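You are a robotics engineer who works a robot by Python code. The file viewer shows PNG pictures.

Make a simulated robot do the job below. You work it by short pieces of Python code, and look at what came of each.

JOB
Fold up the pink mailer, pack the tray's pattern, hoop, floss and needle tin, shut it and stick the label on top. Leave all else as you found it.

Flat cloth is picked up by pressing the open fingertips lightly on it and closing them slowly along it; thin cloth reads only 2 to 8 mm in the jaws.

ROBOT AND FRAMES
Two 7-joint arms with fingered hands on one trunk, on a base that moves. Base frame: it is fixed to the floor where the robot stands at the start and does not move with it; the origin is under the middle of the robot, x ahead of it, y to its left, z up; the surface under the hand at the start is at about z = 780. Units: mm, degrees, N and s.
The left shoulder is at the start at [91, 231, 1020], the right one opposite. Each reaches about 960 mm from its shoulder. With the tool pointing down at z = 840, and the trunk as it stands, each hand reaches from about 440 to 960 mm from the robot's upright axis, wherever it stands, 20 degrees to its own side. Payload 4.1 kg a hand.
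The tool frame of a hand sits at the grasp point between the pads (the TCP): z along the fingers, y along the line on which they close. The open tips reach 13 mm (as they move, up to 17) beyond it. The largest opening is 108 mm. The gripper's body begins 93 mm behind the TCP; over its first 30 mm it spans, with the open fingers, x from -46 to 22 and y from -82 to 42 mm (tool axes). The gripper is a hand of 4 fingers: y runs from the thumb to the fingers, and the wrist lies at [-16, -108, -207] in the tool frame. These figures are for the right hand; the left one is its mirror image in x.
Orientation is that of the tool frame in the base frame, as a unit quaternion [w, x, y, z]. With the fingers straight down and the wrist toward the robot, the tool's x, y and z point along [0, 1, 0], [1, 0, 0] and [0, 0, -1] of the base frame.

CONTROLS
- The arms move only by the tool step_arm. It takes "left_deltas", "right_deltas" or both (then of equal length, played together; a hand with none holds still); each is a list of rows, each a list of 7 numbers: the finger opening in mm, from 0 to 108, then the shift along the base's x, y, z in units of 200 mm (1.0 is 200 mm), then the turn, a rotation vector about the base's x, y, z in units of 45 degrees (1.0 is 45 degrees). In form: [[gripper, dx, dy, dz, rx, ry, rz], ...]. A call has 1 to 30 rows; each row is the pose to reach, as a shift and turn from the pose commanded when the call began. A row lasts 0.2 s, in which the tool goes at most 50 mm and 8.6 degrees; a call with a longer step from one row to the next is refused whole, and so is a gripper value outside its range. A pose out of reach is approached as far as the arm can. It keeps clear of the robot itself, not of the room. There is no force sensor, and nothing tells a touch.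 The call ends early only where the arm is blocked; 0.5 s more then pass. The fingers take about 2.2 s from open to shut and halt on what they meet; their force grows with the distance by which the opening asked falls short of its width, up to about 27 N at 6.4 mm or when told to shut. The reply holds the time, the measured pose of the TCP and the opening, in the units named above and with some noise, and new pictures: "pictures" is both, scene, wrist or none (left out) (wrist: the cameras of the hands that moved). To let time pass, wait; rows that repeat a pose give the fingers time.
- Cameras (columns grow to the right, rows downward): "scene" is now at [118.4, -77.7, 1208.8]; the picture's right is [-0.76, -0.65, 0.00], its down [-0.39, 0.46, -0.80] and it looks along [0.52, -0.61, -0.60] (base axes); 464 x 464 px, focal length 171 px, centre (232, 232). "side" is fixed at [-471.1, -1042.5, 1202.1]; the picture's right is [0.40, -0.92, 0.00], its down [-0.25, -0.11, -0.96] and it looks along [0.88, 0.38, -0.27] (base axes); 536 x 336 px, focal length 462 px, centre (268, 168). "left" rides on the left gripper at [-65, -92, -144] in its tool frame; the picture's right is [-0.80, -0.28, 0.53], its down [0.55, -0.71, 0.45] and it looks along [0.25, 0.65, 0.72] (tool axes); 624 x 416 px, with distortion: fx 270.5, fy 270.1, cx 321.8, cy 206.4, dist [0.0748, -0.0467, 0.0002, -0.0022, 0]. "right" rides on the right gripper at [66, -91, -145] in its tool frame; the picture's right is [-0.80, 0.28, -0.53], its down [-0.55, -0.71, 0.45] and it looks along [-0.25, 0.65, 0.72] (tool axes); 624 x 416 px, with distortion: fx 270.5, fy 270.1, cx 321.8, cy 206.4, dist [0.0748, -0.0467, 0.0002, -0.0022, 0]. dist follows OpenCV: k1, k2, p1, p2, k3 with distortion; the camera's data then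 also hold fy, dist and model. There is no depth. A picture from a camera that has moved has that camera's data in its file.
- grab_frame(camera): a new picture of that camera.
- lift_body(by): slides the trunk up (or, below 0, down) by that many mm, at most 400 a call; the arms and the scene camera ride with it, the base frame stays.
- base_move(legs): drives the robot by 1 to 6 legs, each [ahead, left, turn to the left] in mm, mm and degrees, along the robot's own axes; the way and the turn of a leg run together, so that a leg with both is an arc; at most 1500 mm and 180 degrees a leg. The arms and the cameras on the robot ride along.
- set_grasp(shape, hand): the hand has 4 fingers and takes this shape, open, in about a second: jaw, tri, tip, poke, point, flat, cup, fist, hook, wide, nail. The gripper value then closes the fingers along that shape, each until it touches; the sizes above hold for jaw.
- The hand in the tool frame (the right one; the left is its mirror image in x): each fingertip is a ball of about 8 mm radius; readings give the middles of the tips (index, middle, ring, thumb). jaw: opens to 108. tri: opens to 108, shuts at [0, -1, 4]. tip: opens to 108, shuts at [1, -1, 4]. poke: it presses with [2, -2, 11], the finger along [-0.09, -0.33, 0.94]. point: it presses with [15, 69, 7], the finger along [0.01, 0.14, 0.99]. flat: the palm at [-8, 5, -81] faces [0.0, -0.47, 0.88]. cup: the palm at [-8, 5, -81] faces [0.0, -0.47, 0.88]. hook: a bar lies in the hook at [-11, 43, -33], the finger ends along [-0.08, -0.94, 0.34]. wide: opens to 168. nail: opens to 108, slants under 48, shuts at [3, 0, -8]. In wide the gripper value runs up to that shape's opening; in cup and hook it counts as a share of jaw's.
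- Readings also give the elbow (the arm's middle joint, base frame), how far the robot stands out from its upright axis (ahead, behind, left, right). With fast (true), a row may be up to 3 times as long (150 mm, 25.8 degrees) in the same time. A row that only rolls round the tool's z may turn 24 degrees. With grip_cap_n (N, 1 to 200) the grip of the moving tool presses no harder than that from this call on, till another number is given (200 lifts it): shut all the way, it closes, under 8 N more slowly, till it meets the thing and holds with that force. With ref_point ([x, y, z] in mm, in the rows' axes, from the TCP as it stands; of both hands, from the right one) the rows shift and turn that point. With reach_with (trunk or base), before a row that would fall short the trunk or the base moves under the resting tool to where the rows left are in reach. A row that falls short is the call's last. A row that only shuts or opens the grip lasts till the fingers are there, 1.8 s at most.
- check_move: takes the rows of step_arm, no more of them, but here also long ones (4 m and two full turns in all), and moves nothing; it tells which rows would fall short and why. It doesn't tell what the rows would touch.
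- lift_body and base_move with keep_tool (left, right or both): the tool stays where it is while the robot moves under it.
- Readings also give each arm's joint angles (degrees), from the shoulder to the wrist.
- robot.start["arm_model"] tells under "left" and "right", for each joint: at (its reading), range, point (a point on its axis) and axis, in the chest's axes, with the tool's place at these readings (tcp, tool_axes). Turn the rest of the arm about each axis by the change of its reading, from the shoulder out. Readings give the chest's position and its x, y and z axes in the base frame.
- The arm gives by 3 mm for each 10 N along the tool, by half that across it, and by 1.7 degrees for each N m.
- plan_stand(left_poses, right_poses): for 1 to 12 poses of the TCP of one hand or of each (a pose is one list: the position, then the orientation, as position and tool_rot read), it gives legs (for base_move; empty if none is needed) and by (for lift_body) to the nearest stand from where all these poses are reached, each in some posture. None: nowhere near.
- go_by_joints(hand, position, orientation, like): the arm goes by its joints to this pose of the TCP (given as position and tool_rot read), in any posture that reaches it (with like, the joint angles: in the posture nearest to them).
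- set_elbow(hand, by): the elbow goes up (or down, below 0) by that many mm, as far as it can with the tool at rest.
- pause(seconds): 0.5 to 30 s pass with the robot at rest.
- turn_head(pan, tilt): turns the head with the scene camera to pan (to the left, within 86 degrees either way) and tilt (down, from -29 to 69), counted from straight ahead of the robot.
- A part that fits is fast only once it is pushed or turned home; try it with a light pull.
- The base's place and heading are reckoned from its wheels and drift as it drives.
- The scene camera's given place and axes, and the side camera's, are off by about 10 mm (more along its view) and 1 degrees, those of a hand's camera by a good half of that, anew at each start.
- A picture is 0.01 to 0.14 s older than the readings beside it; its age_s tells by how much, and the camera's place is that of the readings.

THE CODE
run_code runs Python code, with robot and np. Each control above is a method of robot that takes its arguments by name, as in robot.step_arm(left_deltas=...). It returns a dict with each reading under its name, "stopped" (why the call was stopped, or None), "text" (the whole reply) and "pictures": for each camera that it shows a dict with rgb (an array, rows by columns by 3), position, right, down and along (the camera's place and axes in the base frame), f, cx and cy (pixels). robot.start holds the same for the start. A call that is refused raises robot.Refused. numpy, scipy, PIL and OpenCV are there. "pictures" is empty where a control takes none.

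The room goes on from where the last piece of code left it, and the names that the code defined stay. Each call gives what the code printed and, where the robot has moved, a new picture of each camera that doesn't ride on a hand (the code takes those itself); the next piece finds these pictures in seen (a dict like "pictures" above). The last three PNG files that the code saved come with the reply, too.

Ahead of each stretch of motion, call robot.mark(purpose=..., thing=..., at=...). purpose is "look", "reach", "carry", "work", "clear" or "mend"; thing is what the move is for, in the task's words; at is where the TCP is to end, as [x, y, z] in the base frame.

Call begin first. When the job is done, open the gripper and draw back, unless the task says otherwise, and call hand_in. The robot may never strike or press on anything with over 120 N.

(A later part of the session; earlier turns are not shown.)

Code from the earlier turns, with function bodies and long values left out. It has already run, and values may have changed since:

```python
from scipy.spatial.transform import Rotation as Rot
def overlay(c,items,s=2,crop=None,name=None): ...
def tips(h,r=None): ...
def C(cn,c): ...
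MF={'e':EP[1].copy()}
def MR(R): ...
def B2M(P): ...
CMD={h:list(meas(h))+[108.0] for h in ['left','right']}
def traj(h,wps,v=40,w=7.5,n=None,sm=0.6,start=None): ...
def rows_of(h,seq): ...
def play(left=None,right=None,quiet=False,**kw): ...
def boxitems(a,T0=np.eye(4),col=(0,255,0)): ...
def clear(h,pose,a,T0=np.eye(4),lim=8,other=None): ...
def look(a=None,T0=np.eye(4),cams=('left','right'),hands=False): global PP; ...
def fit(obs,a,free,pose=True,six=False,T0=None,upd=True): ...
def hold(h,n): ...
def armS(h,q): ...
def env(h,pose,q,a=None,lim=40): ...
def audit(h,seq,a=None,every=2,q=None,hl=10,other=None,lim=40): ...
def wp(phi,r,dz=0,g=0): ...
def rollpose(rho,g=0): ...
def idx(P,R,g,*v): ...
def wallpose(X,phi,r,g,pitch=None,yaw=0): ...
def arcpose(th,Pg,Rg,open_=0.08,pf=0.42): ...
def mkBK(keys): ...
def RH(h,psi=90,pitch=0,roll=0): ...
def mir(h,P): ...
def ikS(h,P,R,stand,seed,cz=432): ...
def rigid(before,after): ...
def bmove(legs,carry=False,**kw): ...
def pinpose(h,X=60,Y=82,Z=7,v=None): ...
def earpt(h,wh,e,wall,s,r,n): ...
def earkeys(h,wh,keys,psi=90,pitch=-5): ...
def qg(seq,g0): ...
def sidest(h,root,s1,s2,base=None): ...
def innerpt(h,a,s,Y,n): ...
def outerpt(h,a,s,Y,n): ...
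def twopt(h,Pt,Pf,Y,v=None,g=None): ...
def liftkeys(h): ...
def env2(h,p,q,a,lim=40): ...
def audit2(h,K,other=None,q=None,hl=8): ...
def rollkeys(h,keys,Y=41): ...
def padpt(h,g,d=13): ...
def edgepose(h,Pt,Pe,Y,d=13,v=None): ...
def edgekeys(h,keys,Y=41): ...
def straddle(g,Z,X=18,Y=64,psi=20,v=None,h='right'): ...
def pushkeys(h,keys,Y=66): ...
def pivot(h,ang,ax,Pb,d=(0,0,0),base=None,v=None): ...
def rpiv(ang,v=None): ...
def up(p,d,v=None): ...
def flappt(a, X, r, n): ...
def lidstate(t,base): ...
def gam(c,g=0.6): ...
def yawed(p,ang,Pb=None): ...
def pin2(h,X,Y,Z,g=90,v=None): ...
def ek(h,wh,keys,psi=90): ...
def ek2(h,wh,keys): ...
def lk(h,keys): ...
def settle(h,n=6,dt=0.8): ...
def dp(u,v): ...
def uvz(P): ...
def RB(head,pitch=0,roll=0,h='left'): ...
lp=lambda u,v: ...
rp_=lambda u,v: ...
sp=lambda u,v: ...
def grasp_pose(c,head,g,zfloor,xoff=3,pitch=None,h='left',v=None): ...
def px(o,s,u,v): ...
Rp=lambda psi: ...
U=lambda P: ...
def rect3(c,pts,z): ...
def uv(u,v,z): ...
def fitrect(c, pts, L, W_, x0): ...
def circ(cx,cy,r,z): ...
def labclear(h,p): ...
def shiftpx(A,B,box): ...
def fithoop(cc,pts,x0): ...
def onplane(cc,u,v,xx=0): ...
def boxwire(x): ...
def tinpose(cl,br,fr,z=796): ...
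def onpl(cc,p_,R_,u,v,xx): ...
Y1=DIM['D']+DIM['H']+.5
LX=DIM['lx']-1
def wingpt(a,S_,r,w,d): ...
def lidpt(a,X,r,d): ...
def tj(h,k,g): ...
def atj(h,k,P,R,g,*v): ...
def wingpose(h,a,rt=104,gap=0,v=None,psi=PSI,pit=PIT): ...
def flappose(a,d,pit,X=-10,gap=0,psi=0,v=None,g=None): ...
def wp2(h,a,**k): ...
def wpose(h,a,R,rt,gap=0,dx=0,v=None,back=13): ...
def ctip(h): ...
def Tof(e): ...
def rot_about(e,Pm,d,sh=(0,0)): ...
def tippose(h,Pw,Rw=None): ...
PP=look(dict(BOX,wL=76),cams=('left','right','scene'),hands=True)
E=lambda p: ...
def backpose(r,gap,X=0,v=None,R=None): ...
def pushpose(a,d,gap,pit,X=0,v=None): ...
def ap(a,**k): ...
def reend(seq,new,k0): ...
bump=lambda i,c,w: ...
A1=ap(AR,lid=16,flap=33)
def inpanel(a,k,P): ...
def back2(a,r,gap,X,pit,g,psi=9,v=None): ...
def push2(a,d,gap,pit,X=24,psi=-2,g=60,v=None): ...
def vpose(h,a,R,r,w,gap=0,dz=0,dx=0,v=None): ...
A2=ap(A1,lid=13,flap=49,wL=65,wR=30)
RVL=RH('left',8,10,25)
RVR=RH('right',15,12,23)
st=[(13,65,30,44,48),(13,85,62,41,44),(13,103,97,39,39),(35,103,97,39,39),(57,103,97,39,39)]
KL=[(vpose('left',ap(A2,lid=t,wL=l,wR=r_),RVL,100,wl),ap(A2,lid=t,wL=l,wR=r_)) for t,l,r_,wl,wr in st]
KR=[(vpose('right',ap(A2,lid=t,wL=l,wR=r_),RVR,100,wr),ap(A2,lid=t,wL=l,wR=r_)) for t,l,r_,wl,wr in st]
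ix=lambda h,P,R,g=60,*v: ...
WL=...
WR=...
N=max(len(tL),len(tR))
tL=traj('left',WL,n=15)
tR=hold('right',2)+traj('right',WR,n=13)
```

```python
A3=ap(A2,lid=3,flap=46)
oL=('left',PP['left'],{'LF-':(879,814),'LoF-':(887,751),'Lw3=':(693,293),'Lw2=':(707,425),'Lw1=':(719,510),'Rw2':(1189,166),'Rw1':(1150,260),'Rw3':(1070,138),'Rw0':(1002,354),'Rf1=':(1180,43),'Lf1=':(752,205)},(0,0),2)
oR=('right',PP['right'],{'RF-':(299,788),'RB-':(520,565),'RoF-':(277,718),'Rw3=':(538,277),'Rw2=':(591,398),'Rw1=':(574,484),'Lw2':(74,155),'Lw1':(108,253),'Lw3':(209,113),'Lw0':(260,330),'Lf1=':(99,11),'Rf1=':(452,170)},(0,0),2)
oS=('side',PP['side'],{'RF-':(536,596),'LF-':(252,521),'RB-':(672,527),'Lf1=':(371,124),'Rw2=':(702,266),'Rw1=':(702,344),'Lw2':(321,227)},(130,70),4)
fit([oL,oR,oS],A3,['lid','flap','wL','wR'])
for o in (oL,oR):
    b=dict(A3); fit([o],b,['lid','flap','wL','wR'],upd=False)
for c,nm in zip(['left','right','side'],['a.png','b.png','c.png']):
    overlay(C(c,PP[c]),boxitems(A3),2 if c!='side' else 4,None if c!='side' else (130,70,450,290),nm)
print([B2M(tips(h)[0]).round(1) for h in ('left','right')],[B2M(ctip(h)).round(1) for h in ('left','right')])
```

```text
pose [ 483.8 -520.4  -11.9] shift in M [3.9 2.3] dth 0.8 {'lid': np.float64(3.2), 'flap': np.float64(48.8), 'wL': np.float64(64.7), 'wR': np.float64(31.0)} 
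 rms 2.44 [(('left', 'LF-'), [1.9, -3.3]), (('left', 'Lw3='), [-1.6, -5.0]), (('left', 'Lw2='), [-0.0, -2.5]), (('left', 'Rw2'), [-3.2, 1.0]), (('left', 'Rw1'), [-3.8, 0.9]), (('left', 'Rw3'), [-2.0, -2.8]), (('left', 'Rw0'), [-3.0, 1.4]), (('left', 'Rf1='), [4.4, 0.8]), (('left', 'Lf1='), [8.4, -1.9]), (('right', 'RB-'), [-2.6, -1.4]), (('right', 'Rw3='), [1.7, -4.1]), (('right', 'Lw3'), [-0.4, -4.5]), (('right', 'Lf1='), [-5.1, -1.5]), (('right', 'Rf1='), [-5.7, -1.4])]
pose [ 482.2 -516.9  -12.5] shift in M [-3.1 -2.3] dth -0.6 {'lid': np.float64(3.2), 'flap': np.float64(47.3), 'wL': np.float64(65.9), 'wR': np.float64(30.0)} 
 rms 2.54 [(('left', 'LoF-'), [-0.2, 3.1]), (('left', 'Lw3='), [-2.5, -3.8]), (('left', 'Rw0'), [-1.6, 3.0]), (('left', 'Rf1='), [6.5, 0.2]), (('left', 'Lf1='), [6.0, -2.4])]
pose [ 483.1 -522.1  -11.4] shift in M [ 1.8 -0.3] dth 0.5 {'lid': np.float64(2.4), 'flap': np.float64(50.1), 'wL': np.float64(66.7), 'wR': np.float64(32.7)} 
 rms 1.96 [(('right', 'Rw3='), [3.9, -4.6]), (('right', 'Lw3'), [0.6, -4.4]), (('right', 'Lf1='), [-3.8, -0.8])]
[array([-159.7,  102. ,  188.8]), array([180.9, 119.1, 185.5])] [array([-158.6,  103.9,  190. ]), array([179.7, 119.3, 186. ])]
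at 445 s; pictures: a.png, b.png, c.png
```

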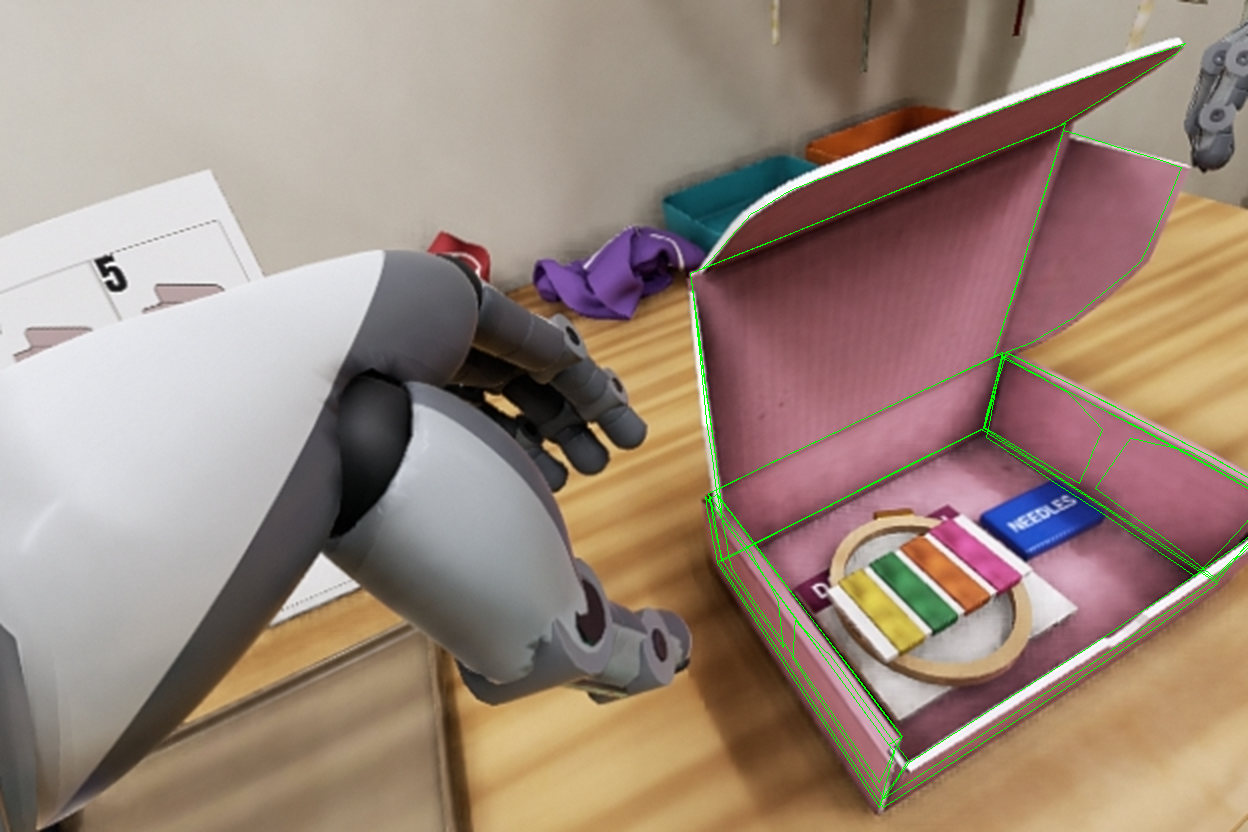

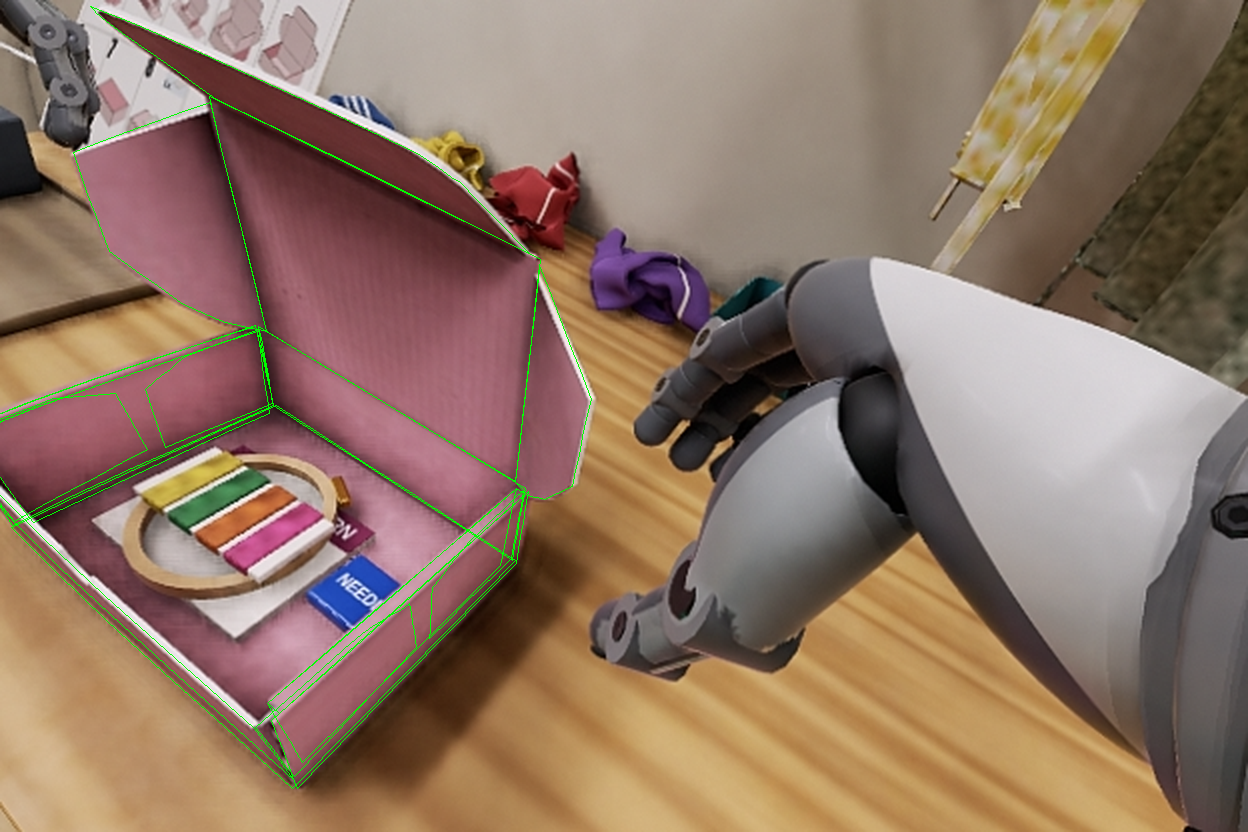

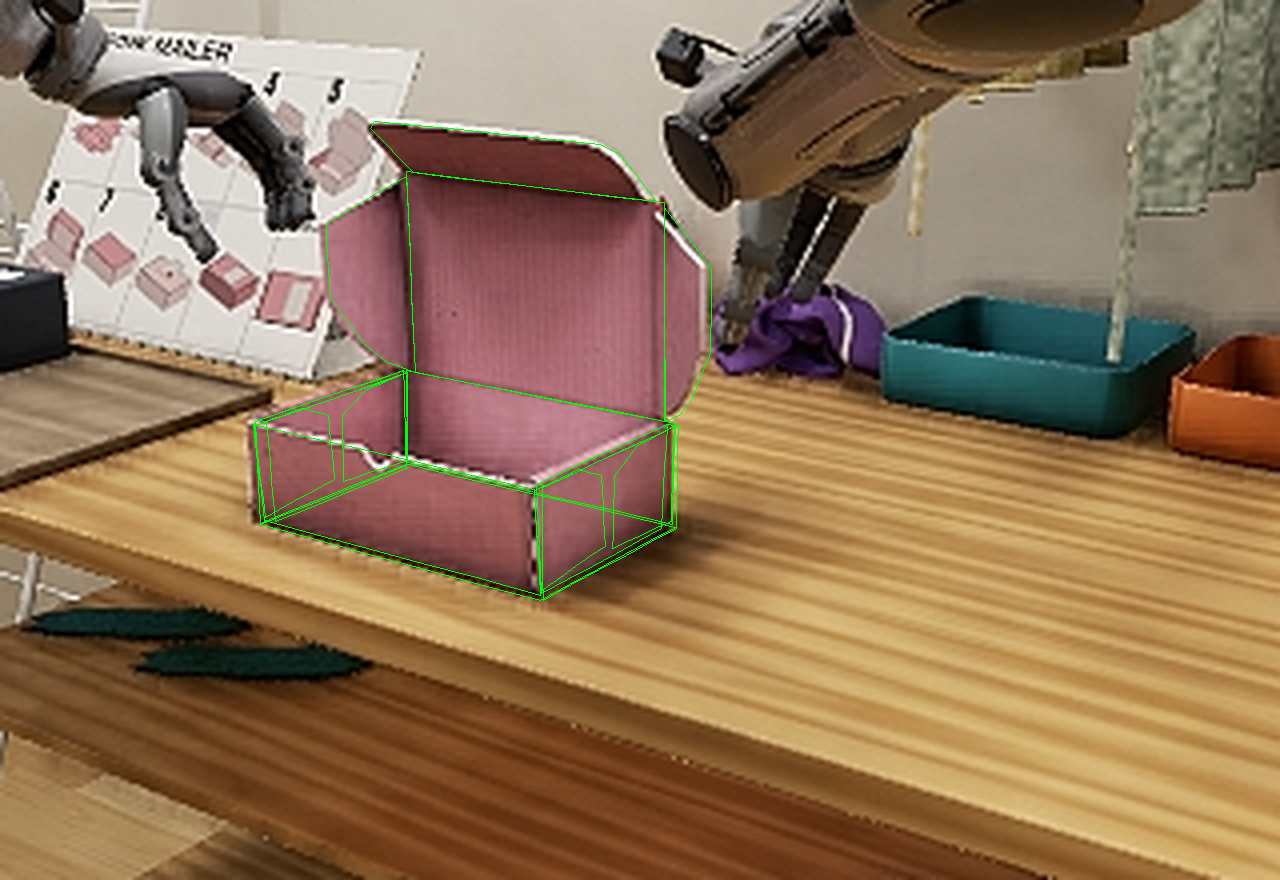

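```python
RVL=RH('left',9,10,25); RVR=RH('right',16,12,23)
DXL,DXR=-2.5,2.0; RT=102
def sq(l,r_,t=None,gl=0,gr=0,dz=0):
    a=ap(A3,wL=l,wR=r_,lid=A3['lid'] if t is None else t)
    return vpose('left',a,RVL,RT,46-8*np.radians(l-65),gl,dz,DXL),vpose('right',a,RVR,RT,49-8*np.radians(r_-31),gr,dz,DXR),a
apL=traj('left',[sq(65,31,gl=14)[0]+(14,),sq(65,31,gl=1)[0]+(10,)],n=5)
apR=traj('right',[ix('right',[177,141,182],RVR,60,18),sq(65,31,gr=12)[1]+(16,),sq(65,31,gr=1)[1]+(10,)],n=5)
SQ=[sq(l,r_) for l,r_ in [(66,35),(69,41),(73,48),(78,55),(83,62),(88,69),(93,77),(97,84),(100,90),(102,95),(103,97)]]
for pl,pr in zip(apL,apR): print({str(k):v for k,v in clear('left',pl,A3,lim=10).items()},{str(k):v for k,v in clear('right',pr,A3,lim=10).items()})
print([B2M(p[0]+p[1]@tj('right','index',60)).round().tolist() for p in apR+[s[1] for s in SQ]])
print(robot.check_move(left_deltas=rows_of('left',apL+[s[0] for s in SQ]),right_deltas=rows_of('right',apR+[s[1] for s in SQ]))['text'][:40])
robot.mark(purpose='reach',thing='pink mailer lid wings',at=[float(x) for x in apR[-1][0]])
play(left=apL,right=apR,quiet=True)
robot.mark(purpose='work',thing='pink mailer lid wings',at=[float(x) for x in SQ[-1][1][0]])
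play(left=[s[0] for s in SQ],right=[s[1] for s in SQ])
look(SQ[-1][2],cams=('left','right','scene'))
```

```text
{} {}
{} {}
{} {}
{'wL/index': 6.0} {'wR/index': 6.0}
{'wL/index': 2.1} {'wR/index': 1.3}
[[178.0, 127.0, 184.0], [173.0, 137.0, 181.0], [163.0, 140.0, 176.0], [156.0, 135.0, 173.0], [153.0, 131.0, 173.0], [151.0, 128.0, 173.0], [148.0, 124.0, 173.0], [144.0, 119.0, 173.0], [140.0, 116.0, 173.0], [135.0, 113.0, 173.0], [130.0, 110.0, 173.0], [124.0, 109.0, 172.0], [119.0, 108.0, 172.0], [115.0, 107.0, 172.0], [112.0, 107.0, 172.0], [110.0, 107.0, 172.0]]
every row is in reach
left fingertips at
left M [-121.3   71.7  165.3] err [ 0.3  0.9 -0.4] rot 0.2 gap 59.6 q [75, 61, -97, 103, 22, -24, 109] elb [-486. -262.  444.]
right M [131.6  74.7 165.8] err [2.  0.5 1. ] rot 0.4 gap 60.4 q [65, 57, -79, 100, 47, -25, 69] elb [ 484. -295.  389.]
at 449 s; pictures: scene, side, a.png, b.png, c.png
```

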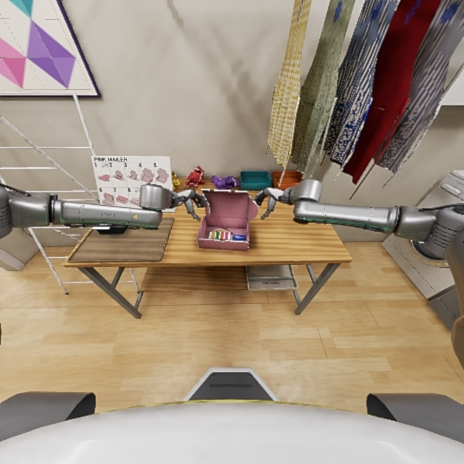

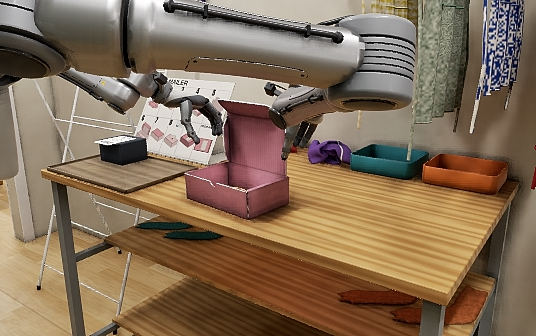

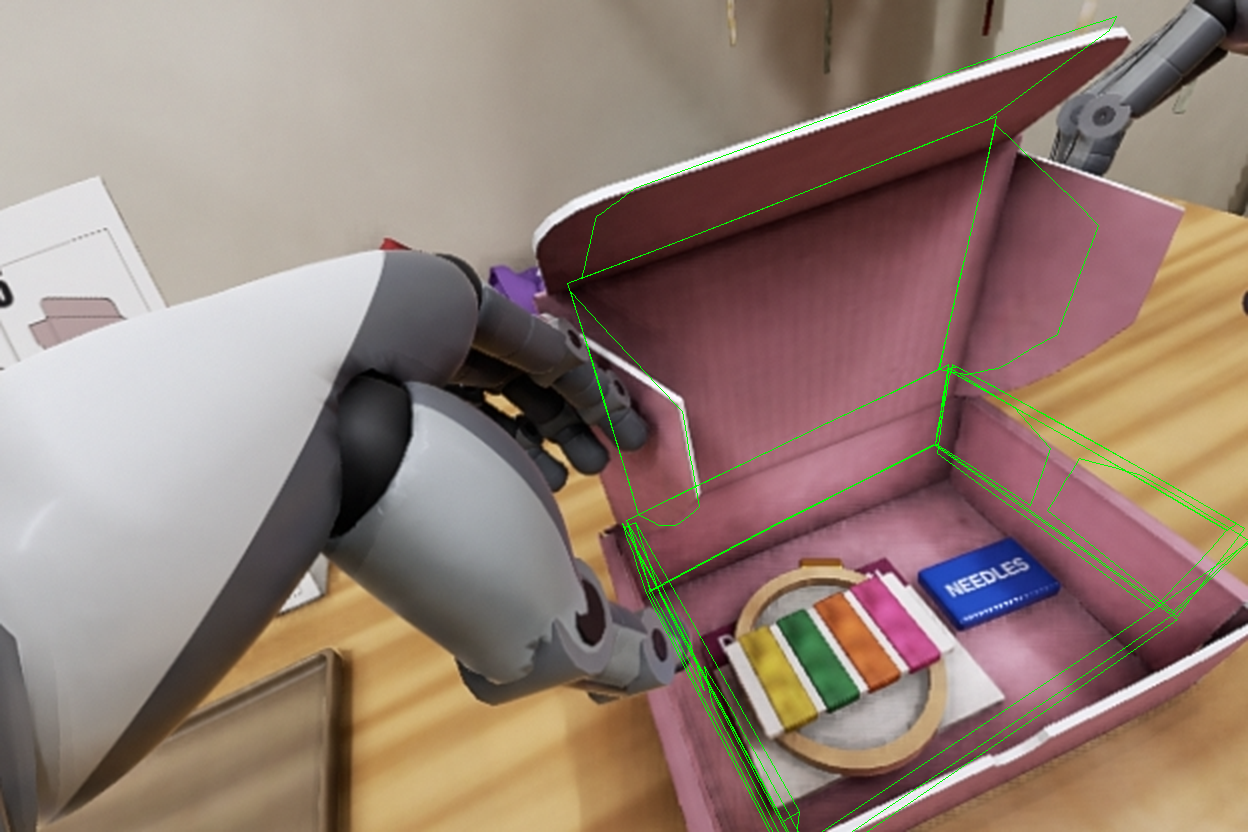

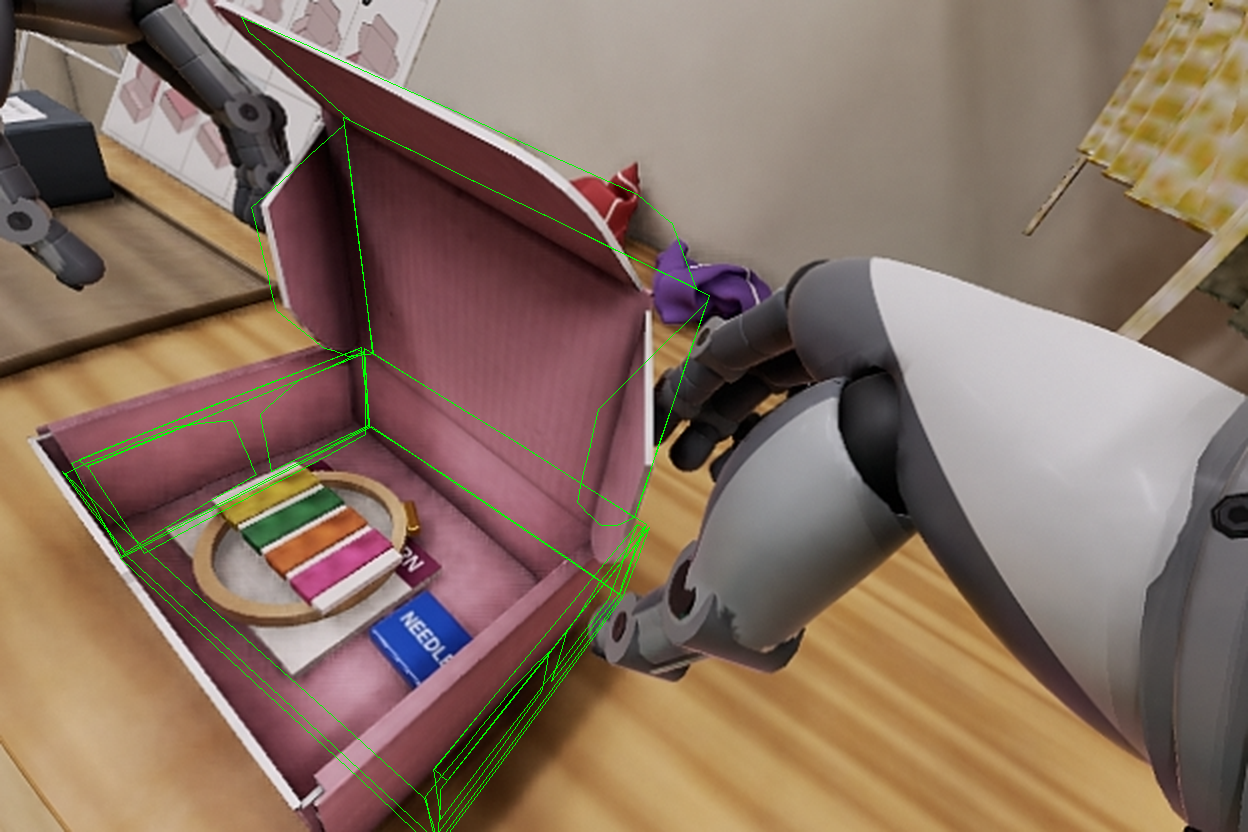

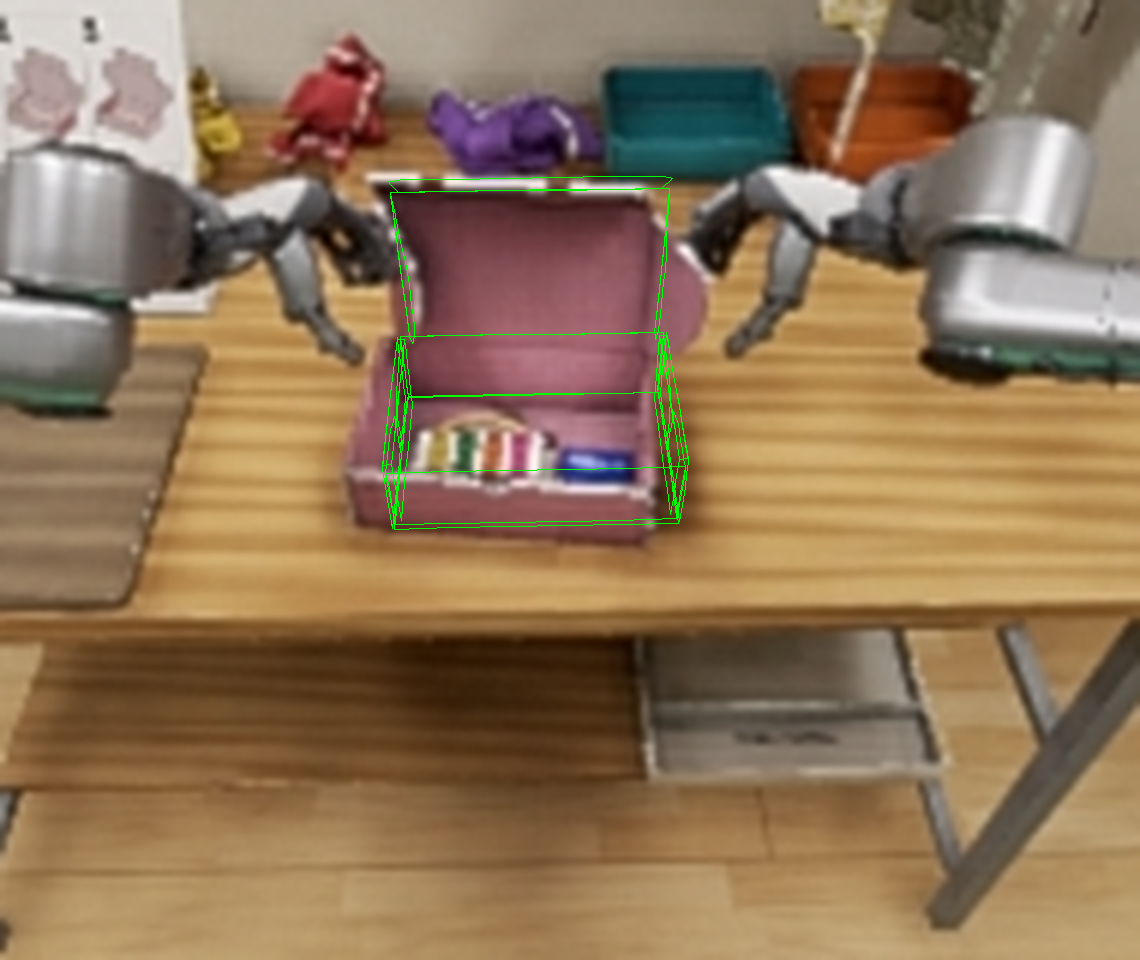

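```python
look(None,cams=('left','right','side'))
```

```text
at 449 s; pictures: a.png, b.png, c.png
```

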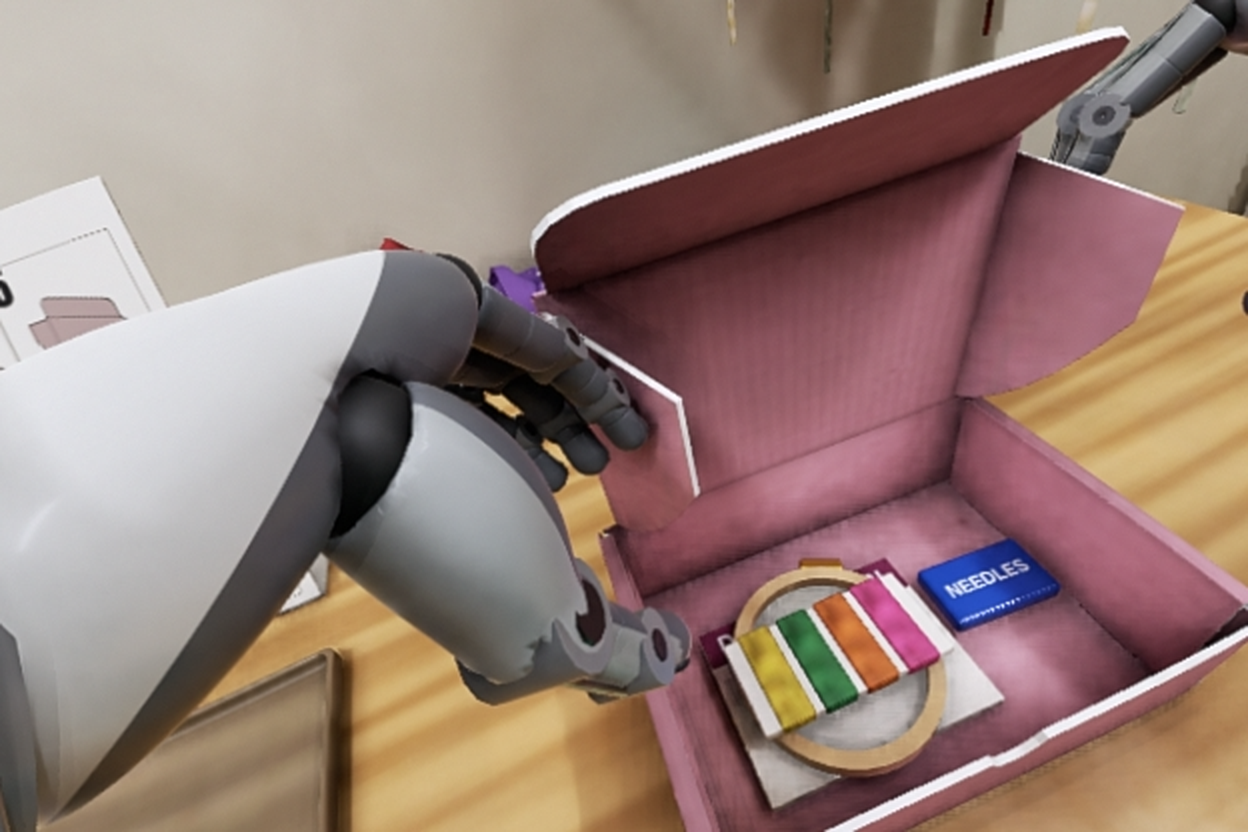

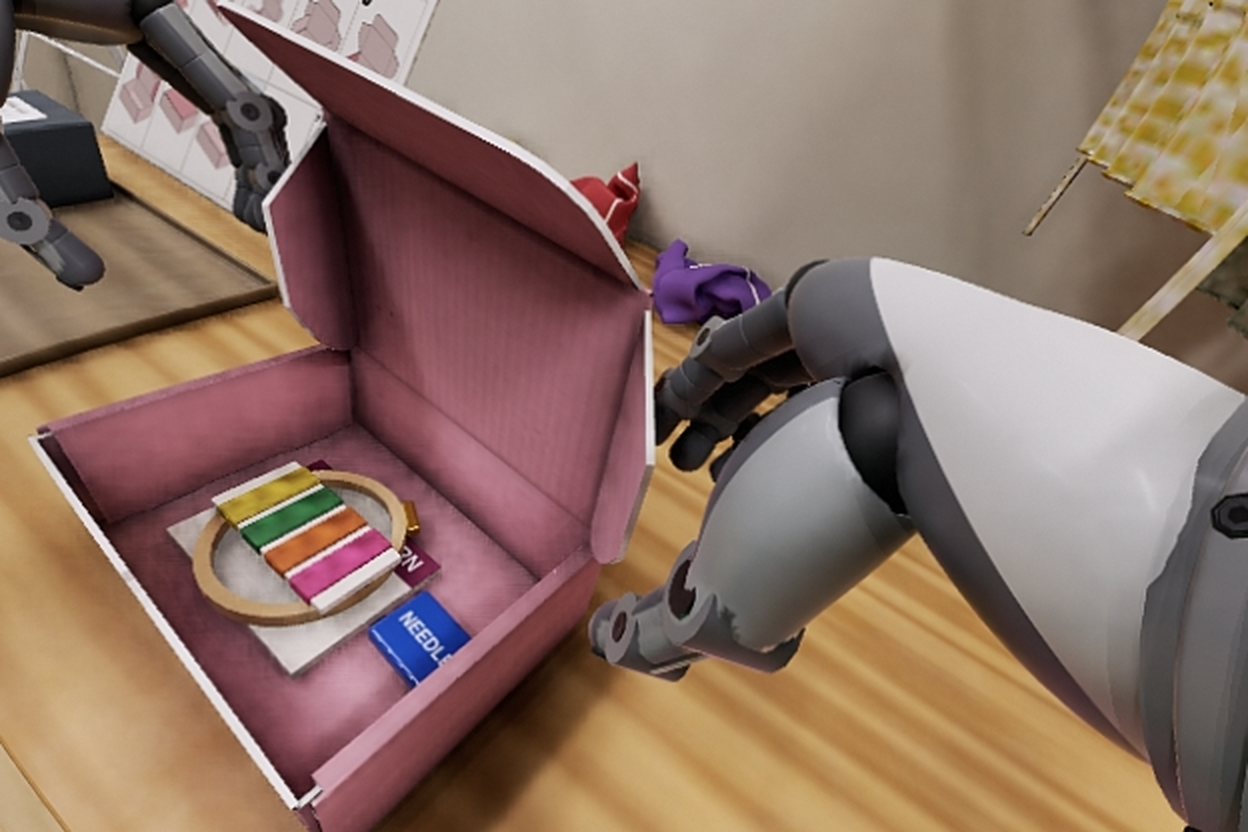

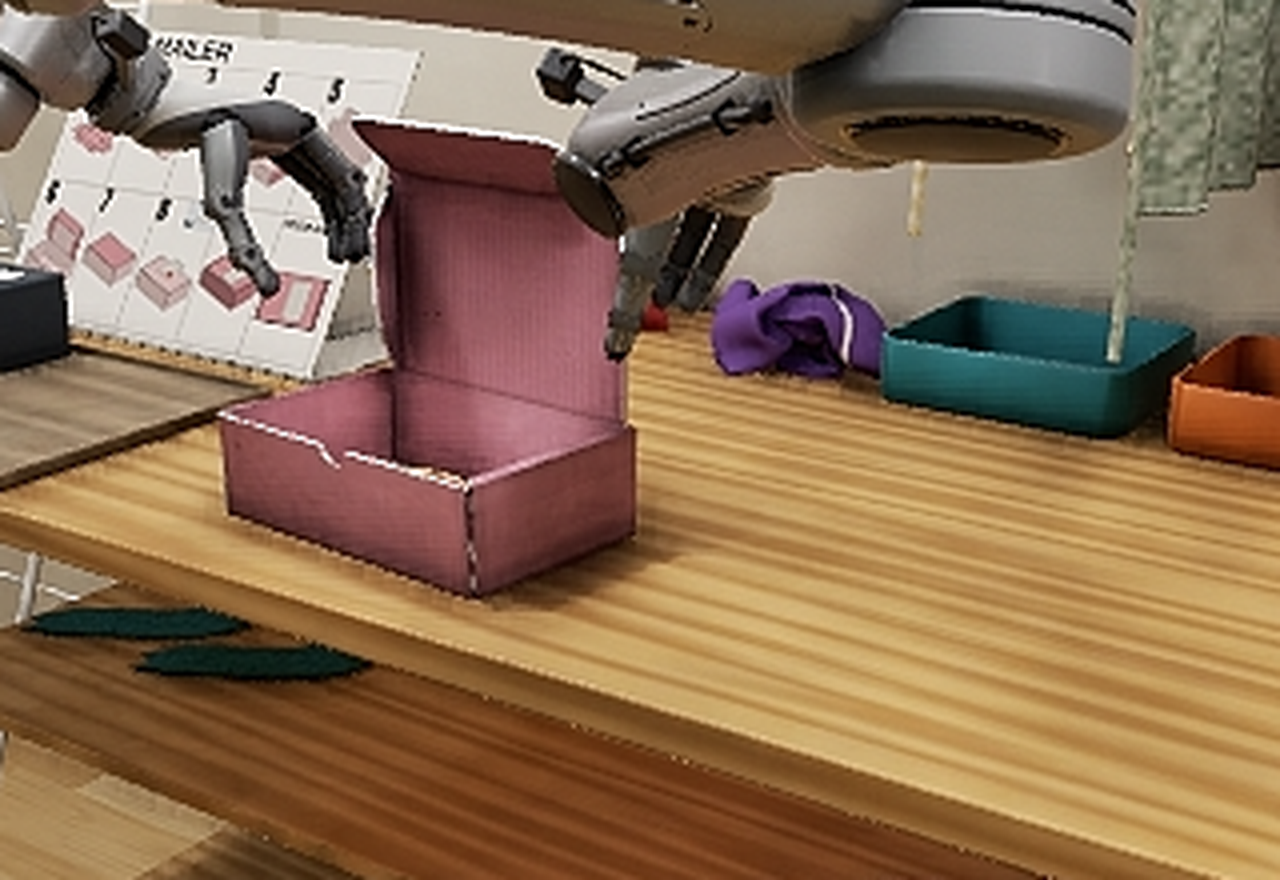

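```python
E_sq=MF['e'].copy()
A4=ap(A3,wL=120,wR=55)
oL=('left',PP['left'],{'Lw2=':(680,398),'Lw1=':(696,494),'Rw2':(1184,209),'Rw1':(1135,322),'Rw3':(1019,150),'Rw0':(957,396),'Rf1=':(1126,36),'Ln=':(992,761),'Rn=':(1043,736)},(0,0),2)
oR=('right',PP['right'],{'Rw3=':(648,312),'Rw2=':(650,462),'Rw1=':(620,558),'Lw2=':(266,204),'Lw1=':(286,303),'Lw3':(326,124),'Lw0':(354,349),'Rw0':(589,539),'LeF4=':(32,439),'ReF4=':(294,805),'LoF-':(37,429)},(0,0),2)
oS=('side',PP['side'],{'RF-':(476,597),'LF-':(229,514),'RB-':(636,533),'Lf1=':(354,120),'LeF4=':(220,412),'ReF4=':(466,486)},(130,70),4)
fit([oL,oR,oS],A4,['lid','flap','wL','wR','f'])
for c,nm in zip(['left','right','side'],['a.png','b.png','c.png']):
    overlay(C(c,PP[c]),boxitems(A4),2 if c!='side' else 4,None if c!='side' else (130,70,450,290),nm)
def onwing(a,h,k=0):
    S_='R' if h=='right' else 'L'; p=inpanel(a,'w'+S_,B2M(tips(h)[k])); return dict(w=round(abs(p[0])-LX,1),r=round(p[1]-Y1,1),n=round(-p[2],1))
for h in ('left','right'): print(h,onwing(A4,h),onwing(A4,h,1),B2M(tips(h)[0]).round(1),B2M(ctip(h)).round(1),clear(h,tuple(CMD[h]),A4,lim=8))
```

```text
pose [ 477.5 -487.4  -18.4] shift in M [-31. -13.] dth -6.5 {'lid': np.float64(1.8), 'flap': np.float64(50.0), 'wL': np.float64(124.0), 'wR': np.float64(47.5), 'f': np.float64(86.6)} 
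 rms 1.92 [(('left', 'Rw3'), [0.1, -2.9]), (('left', 'Rf1='), [10.6, -0.6]), (('right', 'Rw3='), [1.7, -2.8]), (('right', 'Lw3'), [-0.4, -3.8]), (('right', 'Rw0'), [-0.2, -3.0])]
left {'w': np.float64(42.7), 'r': np.float64(99.1), 'n': np.float64(8.0)} {'w': np.float64(30.2), 'r': np.float64(92.9), 'n': np.float64(21.2)} [-87.5 110.  170.6] [-88.2 110.  172.4] {'wL/index': -0.0}
right {'w': np.float64(27.8), 'r': np.float64(101.6), 'n': np.float64(7.4)} {'w': np.float64(32.1), 'r': np.float64(94.5), 'n': np.float64(23.8)} [128.8 135.5 173.2] [126.5 135.7 172.4] {'wR/index': -3.2}
at 449 s; pictures: a.png, b.png, c.png
```

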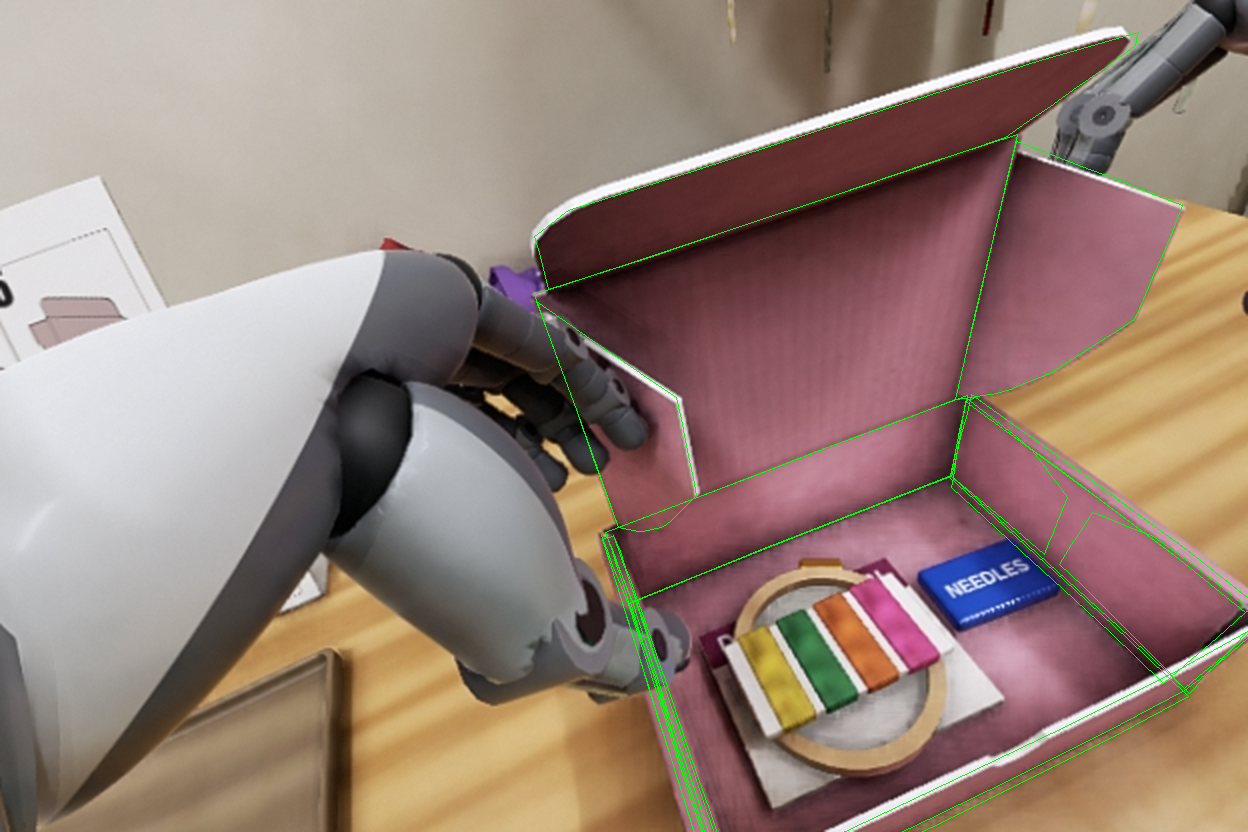

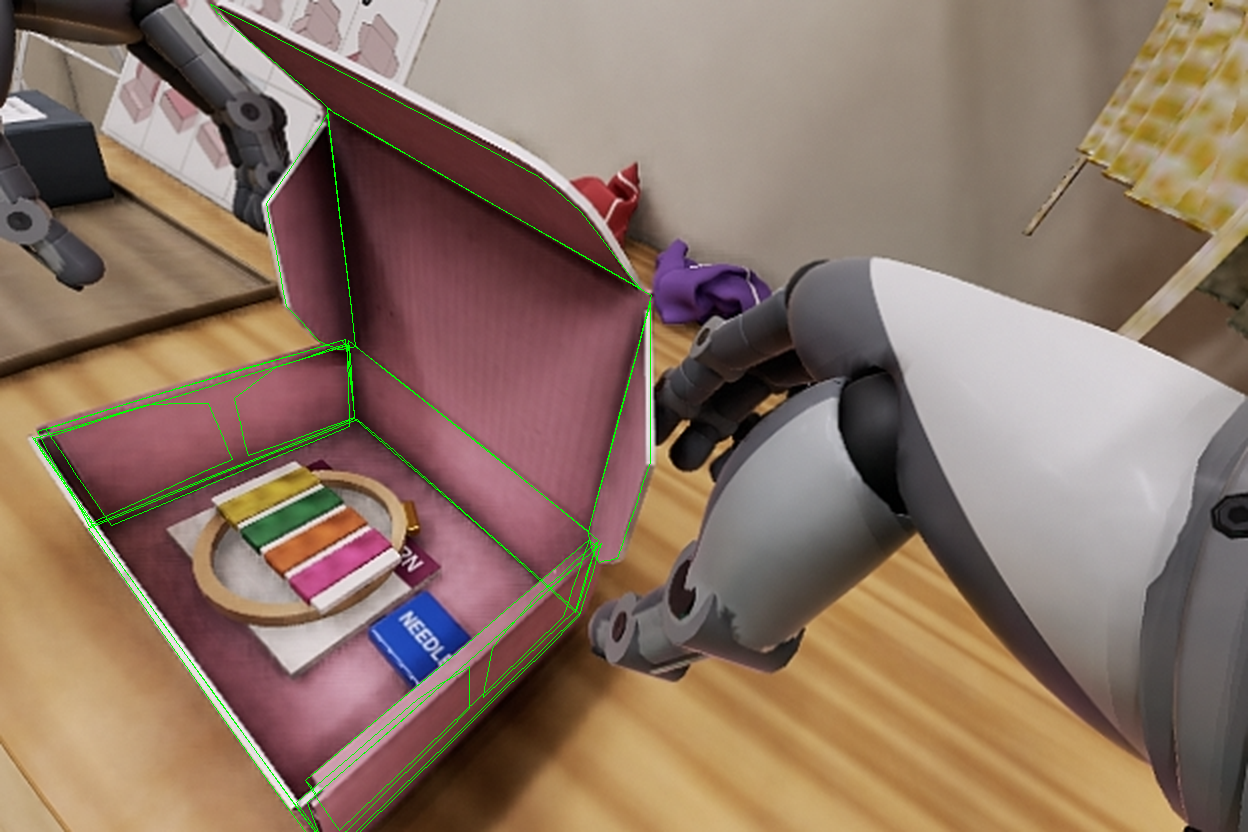

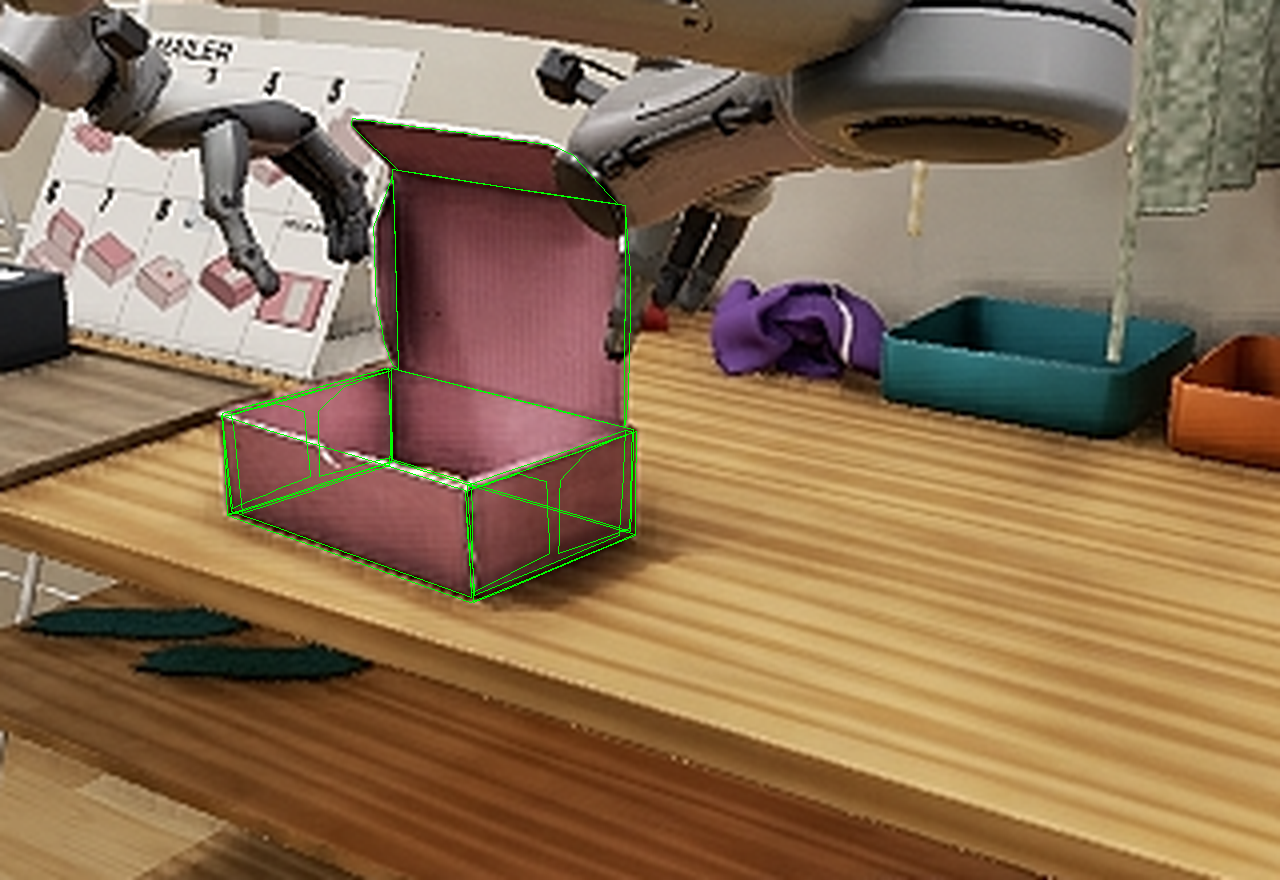

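```python
RPR=RH('right',18,55,0); RVL=RH('left',6,10,25)
Rl0=MR(np.eye(3)).T@CMD['left'][1]; Rr0=MR(np.eye(3)).T@CMD['right'][1]
A5=ap(A4,wL=66,wR=31,f=86)
off=B2M(ctip('left'))-wingpt(A4,'L',99.1,42.7,8.2); print(off)
uL=[]
LA=[118,109,99,89,80,73,68,66,66]
for i,l in enumerate(LA):
    s=(i+1)/len(LA); R=Rot.from_rotvec(s*Rot.from_matrix(RVL@Rl0.T).as_rotvec()).as_matrix()@Rl0
    w=42.7+8*np.radians(124-l)-(0 if i<7 else 2*(i-6))
    uL.append(ix('left',wingpt(ap(A5,wL=l),'L',100.5+s*1.5,w,8.2+(0 if i<6 else 1.3*(i-5)))+[-1.5*s,0,0],R))
RA=[46.5,44.5,42,39,36,33,31]
uR=[ix('right',wingpt(ap(A5,wR=r_),'R',101,27.8+8*np.radians(47.5-r_),6+0.6*i),Rr0) for i,r_ in enumerate(RA)]
edge=lambda r_,gap=0,t=None: wpose('right',ap(A5,wR=r_,lid=A5['lid'] if t is None else t),RPR,100,gap,2.0,None,15)
mid=Rot.from_rotvec(0.35*Rot.from_matrix(RPR@Rr0.T).as_rotvec()).as_matrix()@Rr0; mid2=Rot.from_rotvec(0.75*Rot.from_matrix(RPR@Rr0.T).as_rotvec()).as_matrix()@Rr0
uR+=traj('right',[ix('right',[160,146,173],mid),ix('right',[180,138,171],mid2),edge(31,7)],start=uR[-1])
for i,p in enumerate(uR):
    a=ap(A5,wR=RA[min(i,6)]); print(i,B2M(p[0]+p[1]@tj('right','index',60)).round(),{str(k):v for k,v in clear('right',p,a,lim=9).items()})
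q=audit2('right',[(p,A5) for p in uR[8::2]]+[(edge(r_),ap(A5,wR=r_)) for r_ in (31,60,80,97)]+[(edge(97,0,t),ap(A5,wR=97,lid=t)) for t in (30,56)],hl=12)
print(robot.check_move(left_deltas=rows_of('left',uL+[uL[-1]]*(len(uR)-len(uL))),right_deltas=rows_of('right',uR))['text'][:40])
```

```text
[-0.6  0.   1.9]
0 [128. 135. 173.] {'wR/index': -3.0}
1 [129. 136. 173.] {'wR/index': -2.4}
2 [131. 137. 173.] {'wR/index': -1.8}
3 [132. 139. 173.] {'wR/index': -1.2}
4 [133. 141. 173.] {'wR/index': -0.6}
5 [134. 142. 173.] {'wR/index': 0.1}
6 [135. 144. 173.] {'wR/index': 0.7}
7 [140. 145. 173.] {'wR/index': 4.1}
8 [150. 145. 173.] {}
9 [160. 145. 173.] {}
10 [167. 143. 172.] {}
11 [174. 140. 172.] {}
12 [177. 137. 171.] {}
13 [174. 135. 170.] {}
14 [171. 133. 169.] {'wR/index': 8.7}
[171. 115. 160.] 60 [54, 55, -69, 100, 26, -27, 75]  {} {'wR/index': 9.9}
[187. 115. 153.] 60 [39, 49, -55, 100, -1, -30, 79]  {} {}
[194. 113. 146.] 60 [27, 38, -41, 96, -28, -27, 79]  {} {}
[187. 112. 141.] 60 [19, 24, -28, 90, -51, -18, 80]  {} {'wR/index': 8.7}
[180. 110. 141.] 60 [19, 23, -28, 90, -51, -19, 79]  {} {'wR/index': 1.7}
[159.  89. 140.] 60 [18, 22, -31, 94, -51, -22, 77]  {} {'wR/index': 1.9}
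[140.  82. 143.] 60 [18, 21, -32, 95, -51, -25, 76]  {} {'wR/index': 1.8}
[125.  81. 143.] 60 [19, 19, -33, 94, -52, -26, 76]  {} {'wR/index': 1.4}
[125.  40. 108.] 60 [11, 16, -31, 95, -61, -21, 79]  {} {'wR/index': 1.5, 'sR/thumb': 11.3, 's1R/thumb': 11.4}
[125.  20.  62.] 60 [5, 10, -23, 90, -87, -11, 98]  {} {'wR/index': 1.6, 'eFR/index': 10.6, 'sR/index': 9.7, 'sR/thumb': 11.1, 's1R/index': 8.7, 's2R/index': 8.8}
every row is in reach
left fingertips at
at 449 s; pictures: scene, side
```

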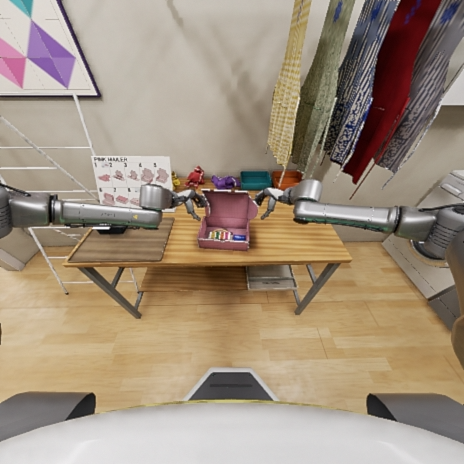

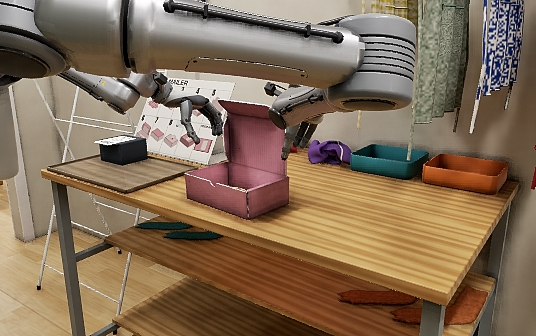

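```python
uR=uR[:7]+traj('right',[ix('right',[160,149,173],mid),ix('right',[182,142,171],mid2),edge(31,12)],start=uR[6])
robot.mark(purpose='mend',thing='pink mailer lid wings',at=[float(x) for x in uR[-1][0]])
play(left=uL,right=uR)
look(A5,cams=('left','right','side'))
```

```text
left M [-149.7   76.3  167.1] err [ 0.2 -0.4  0.3] rot 0.5 gap 60.2 q [77, 64, -102, 99, 26, -12, 103] elb [-440. -318.  460.]
right M [192.6 114.4 141.2] err [0.7 0.8 0.7] rot 0.4 gap 60.4 q [19, 26, -29, 91, -50, -19, 81] elb [ 454. -384.  111.]
at 453 s; pictures: scene, side, a.png, b.png, c.png
```

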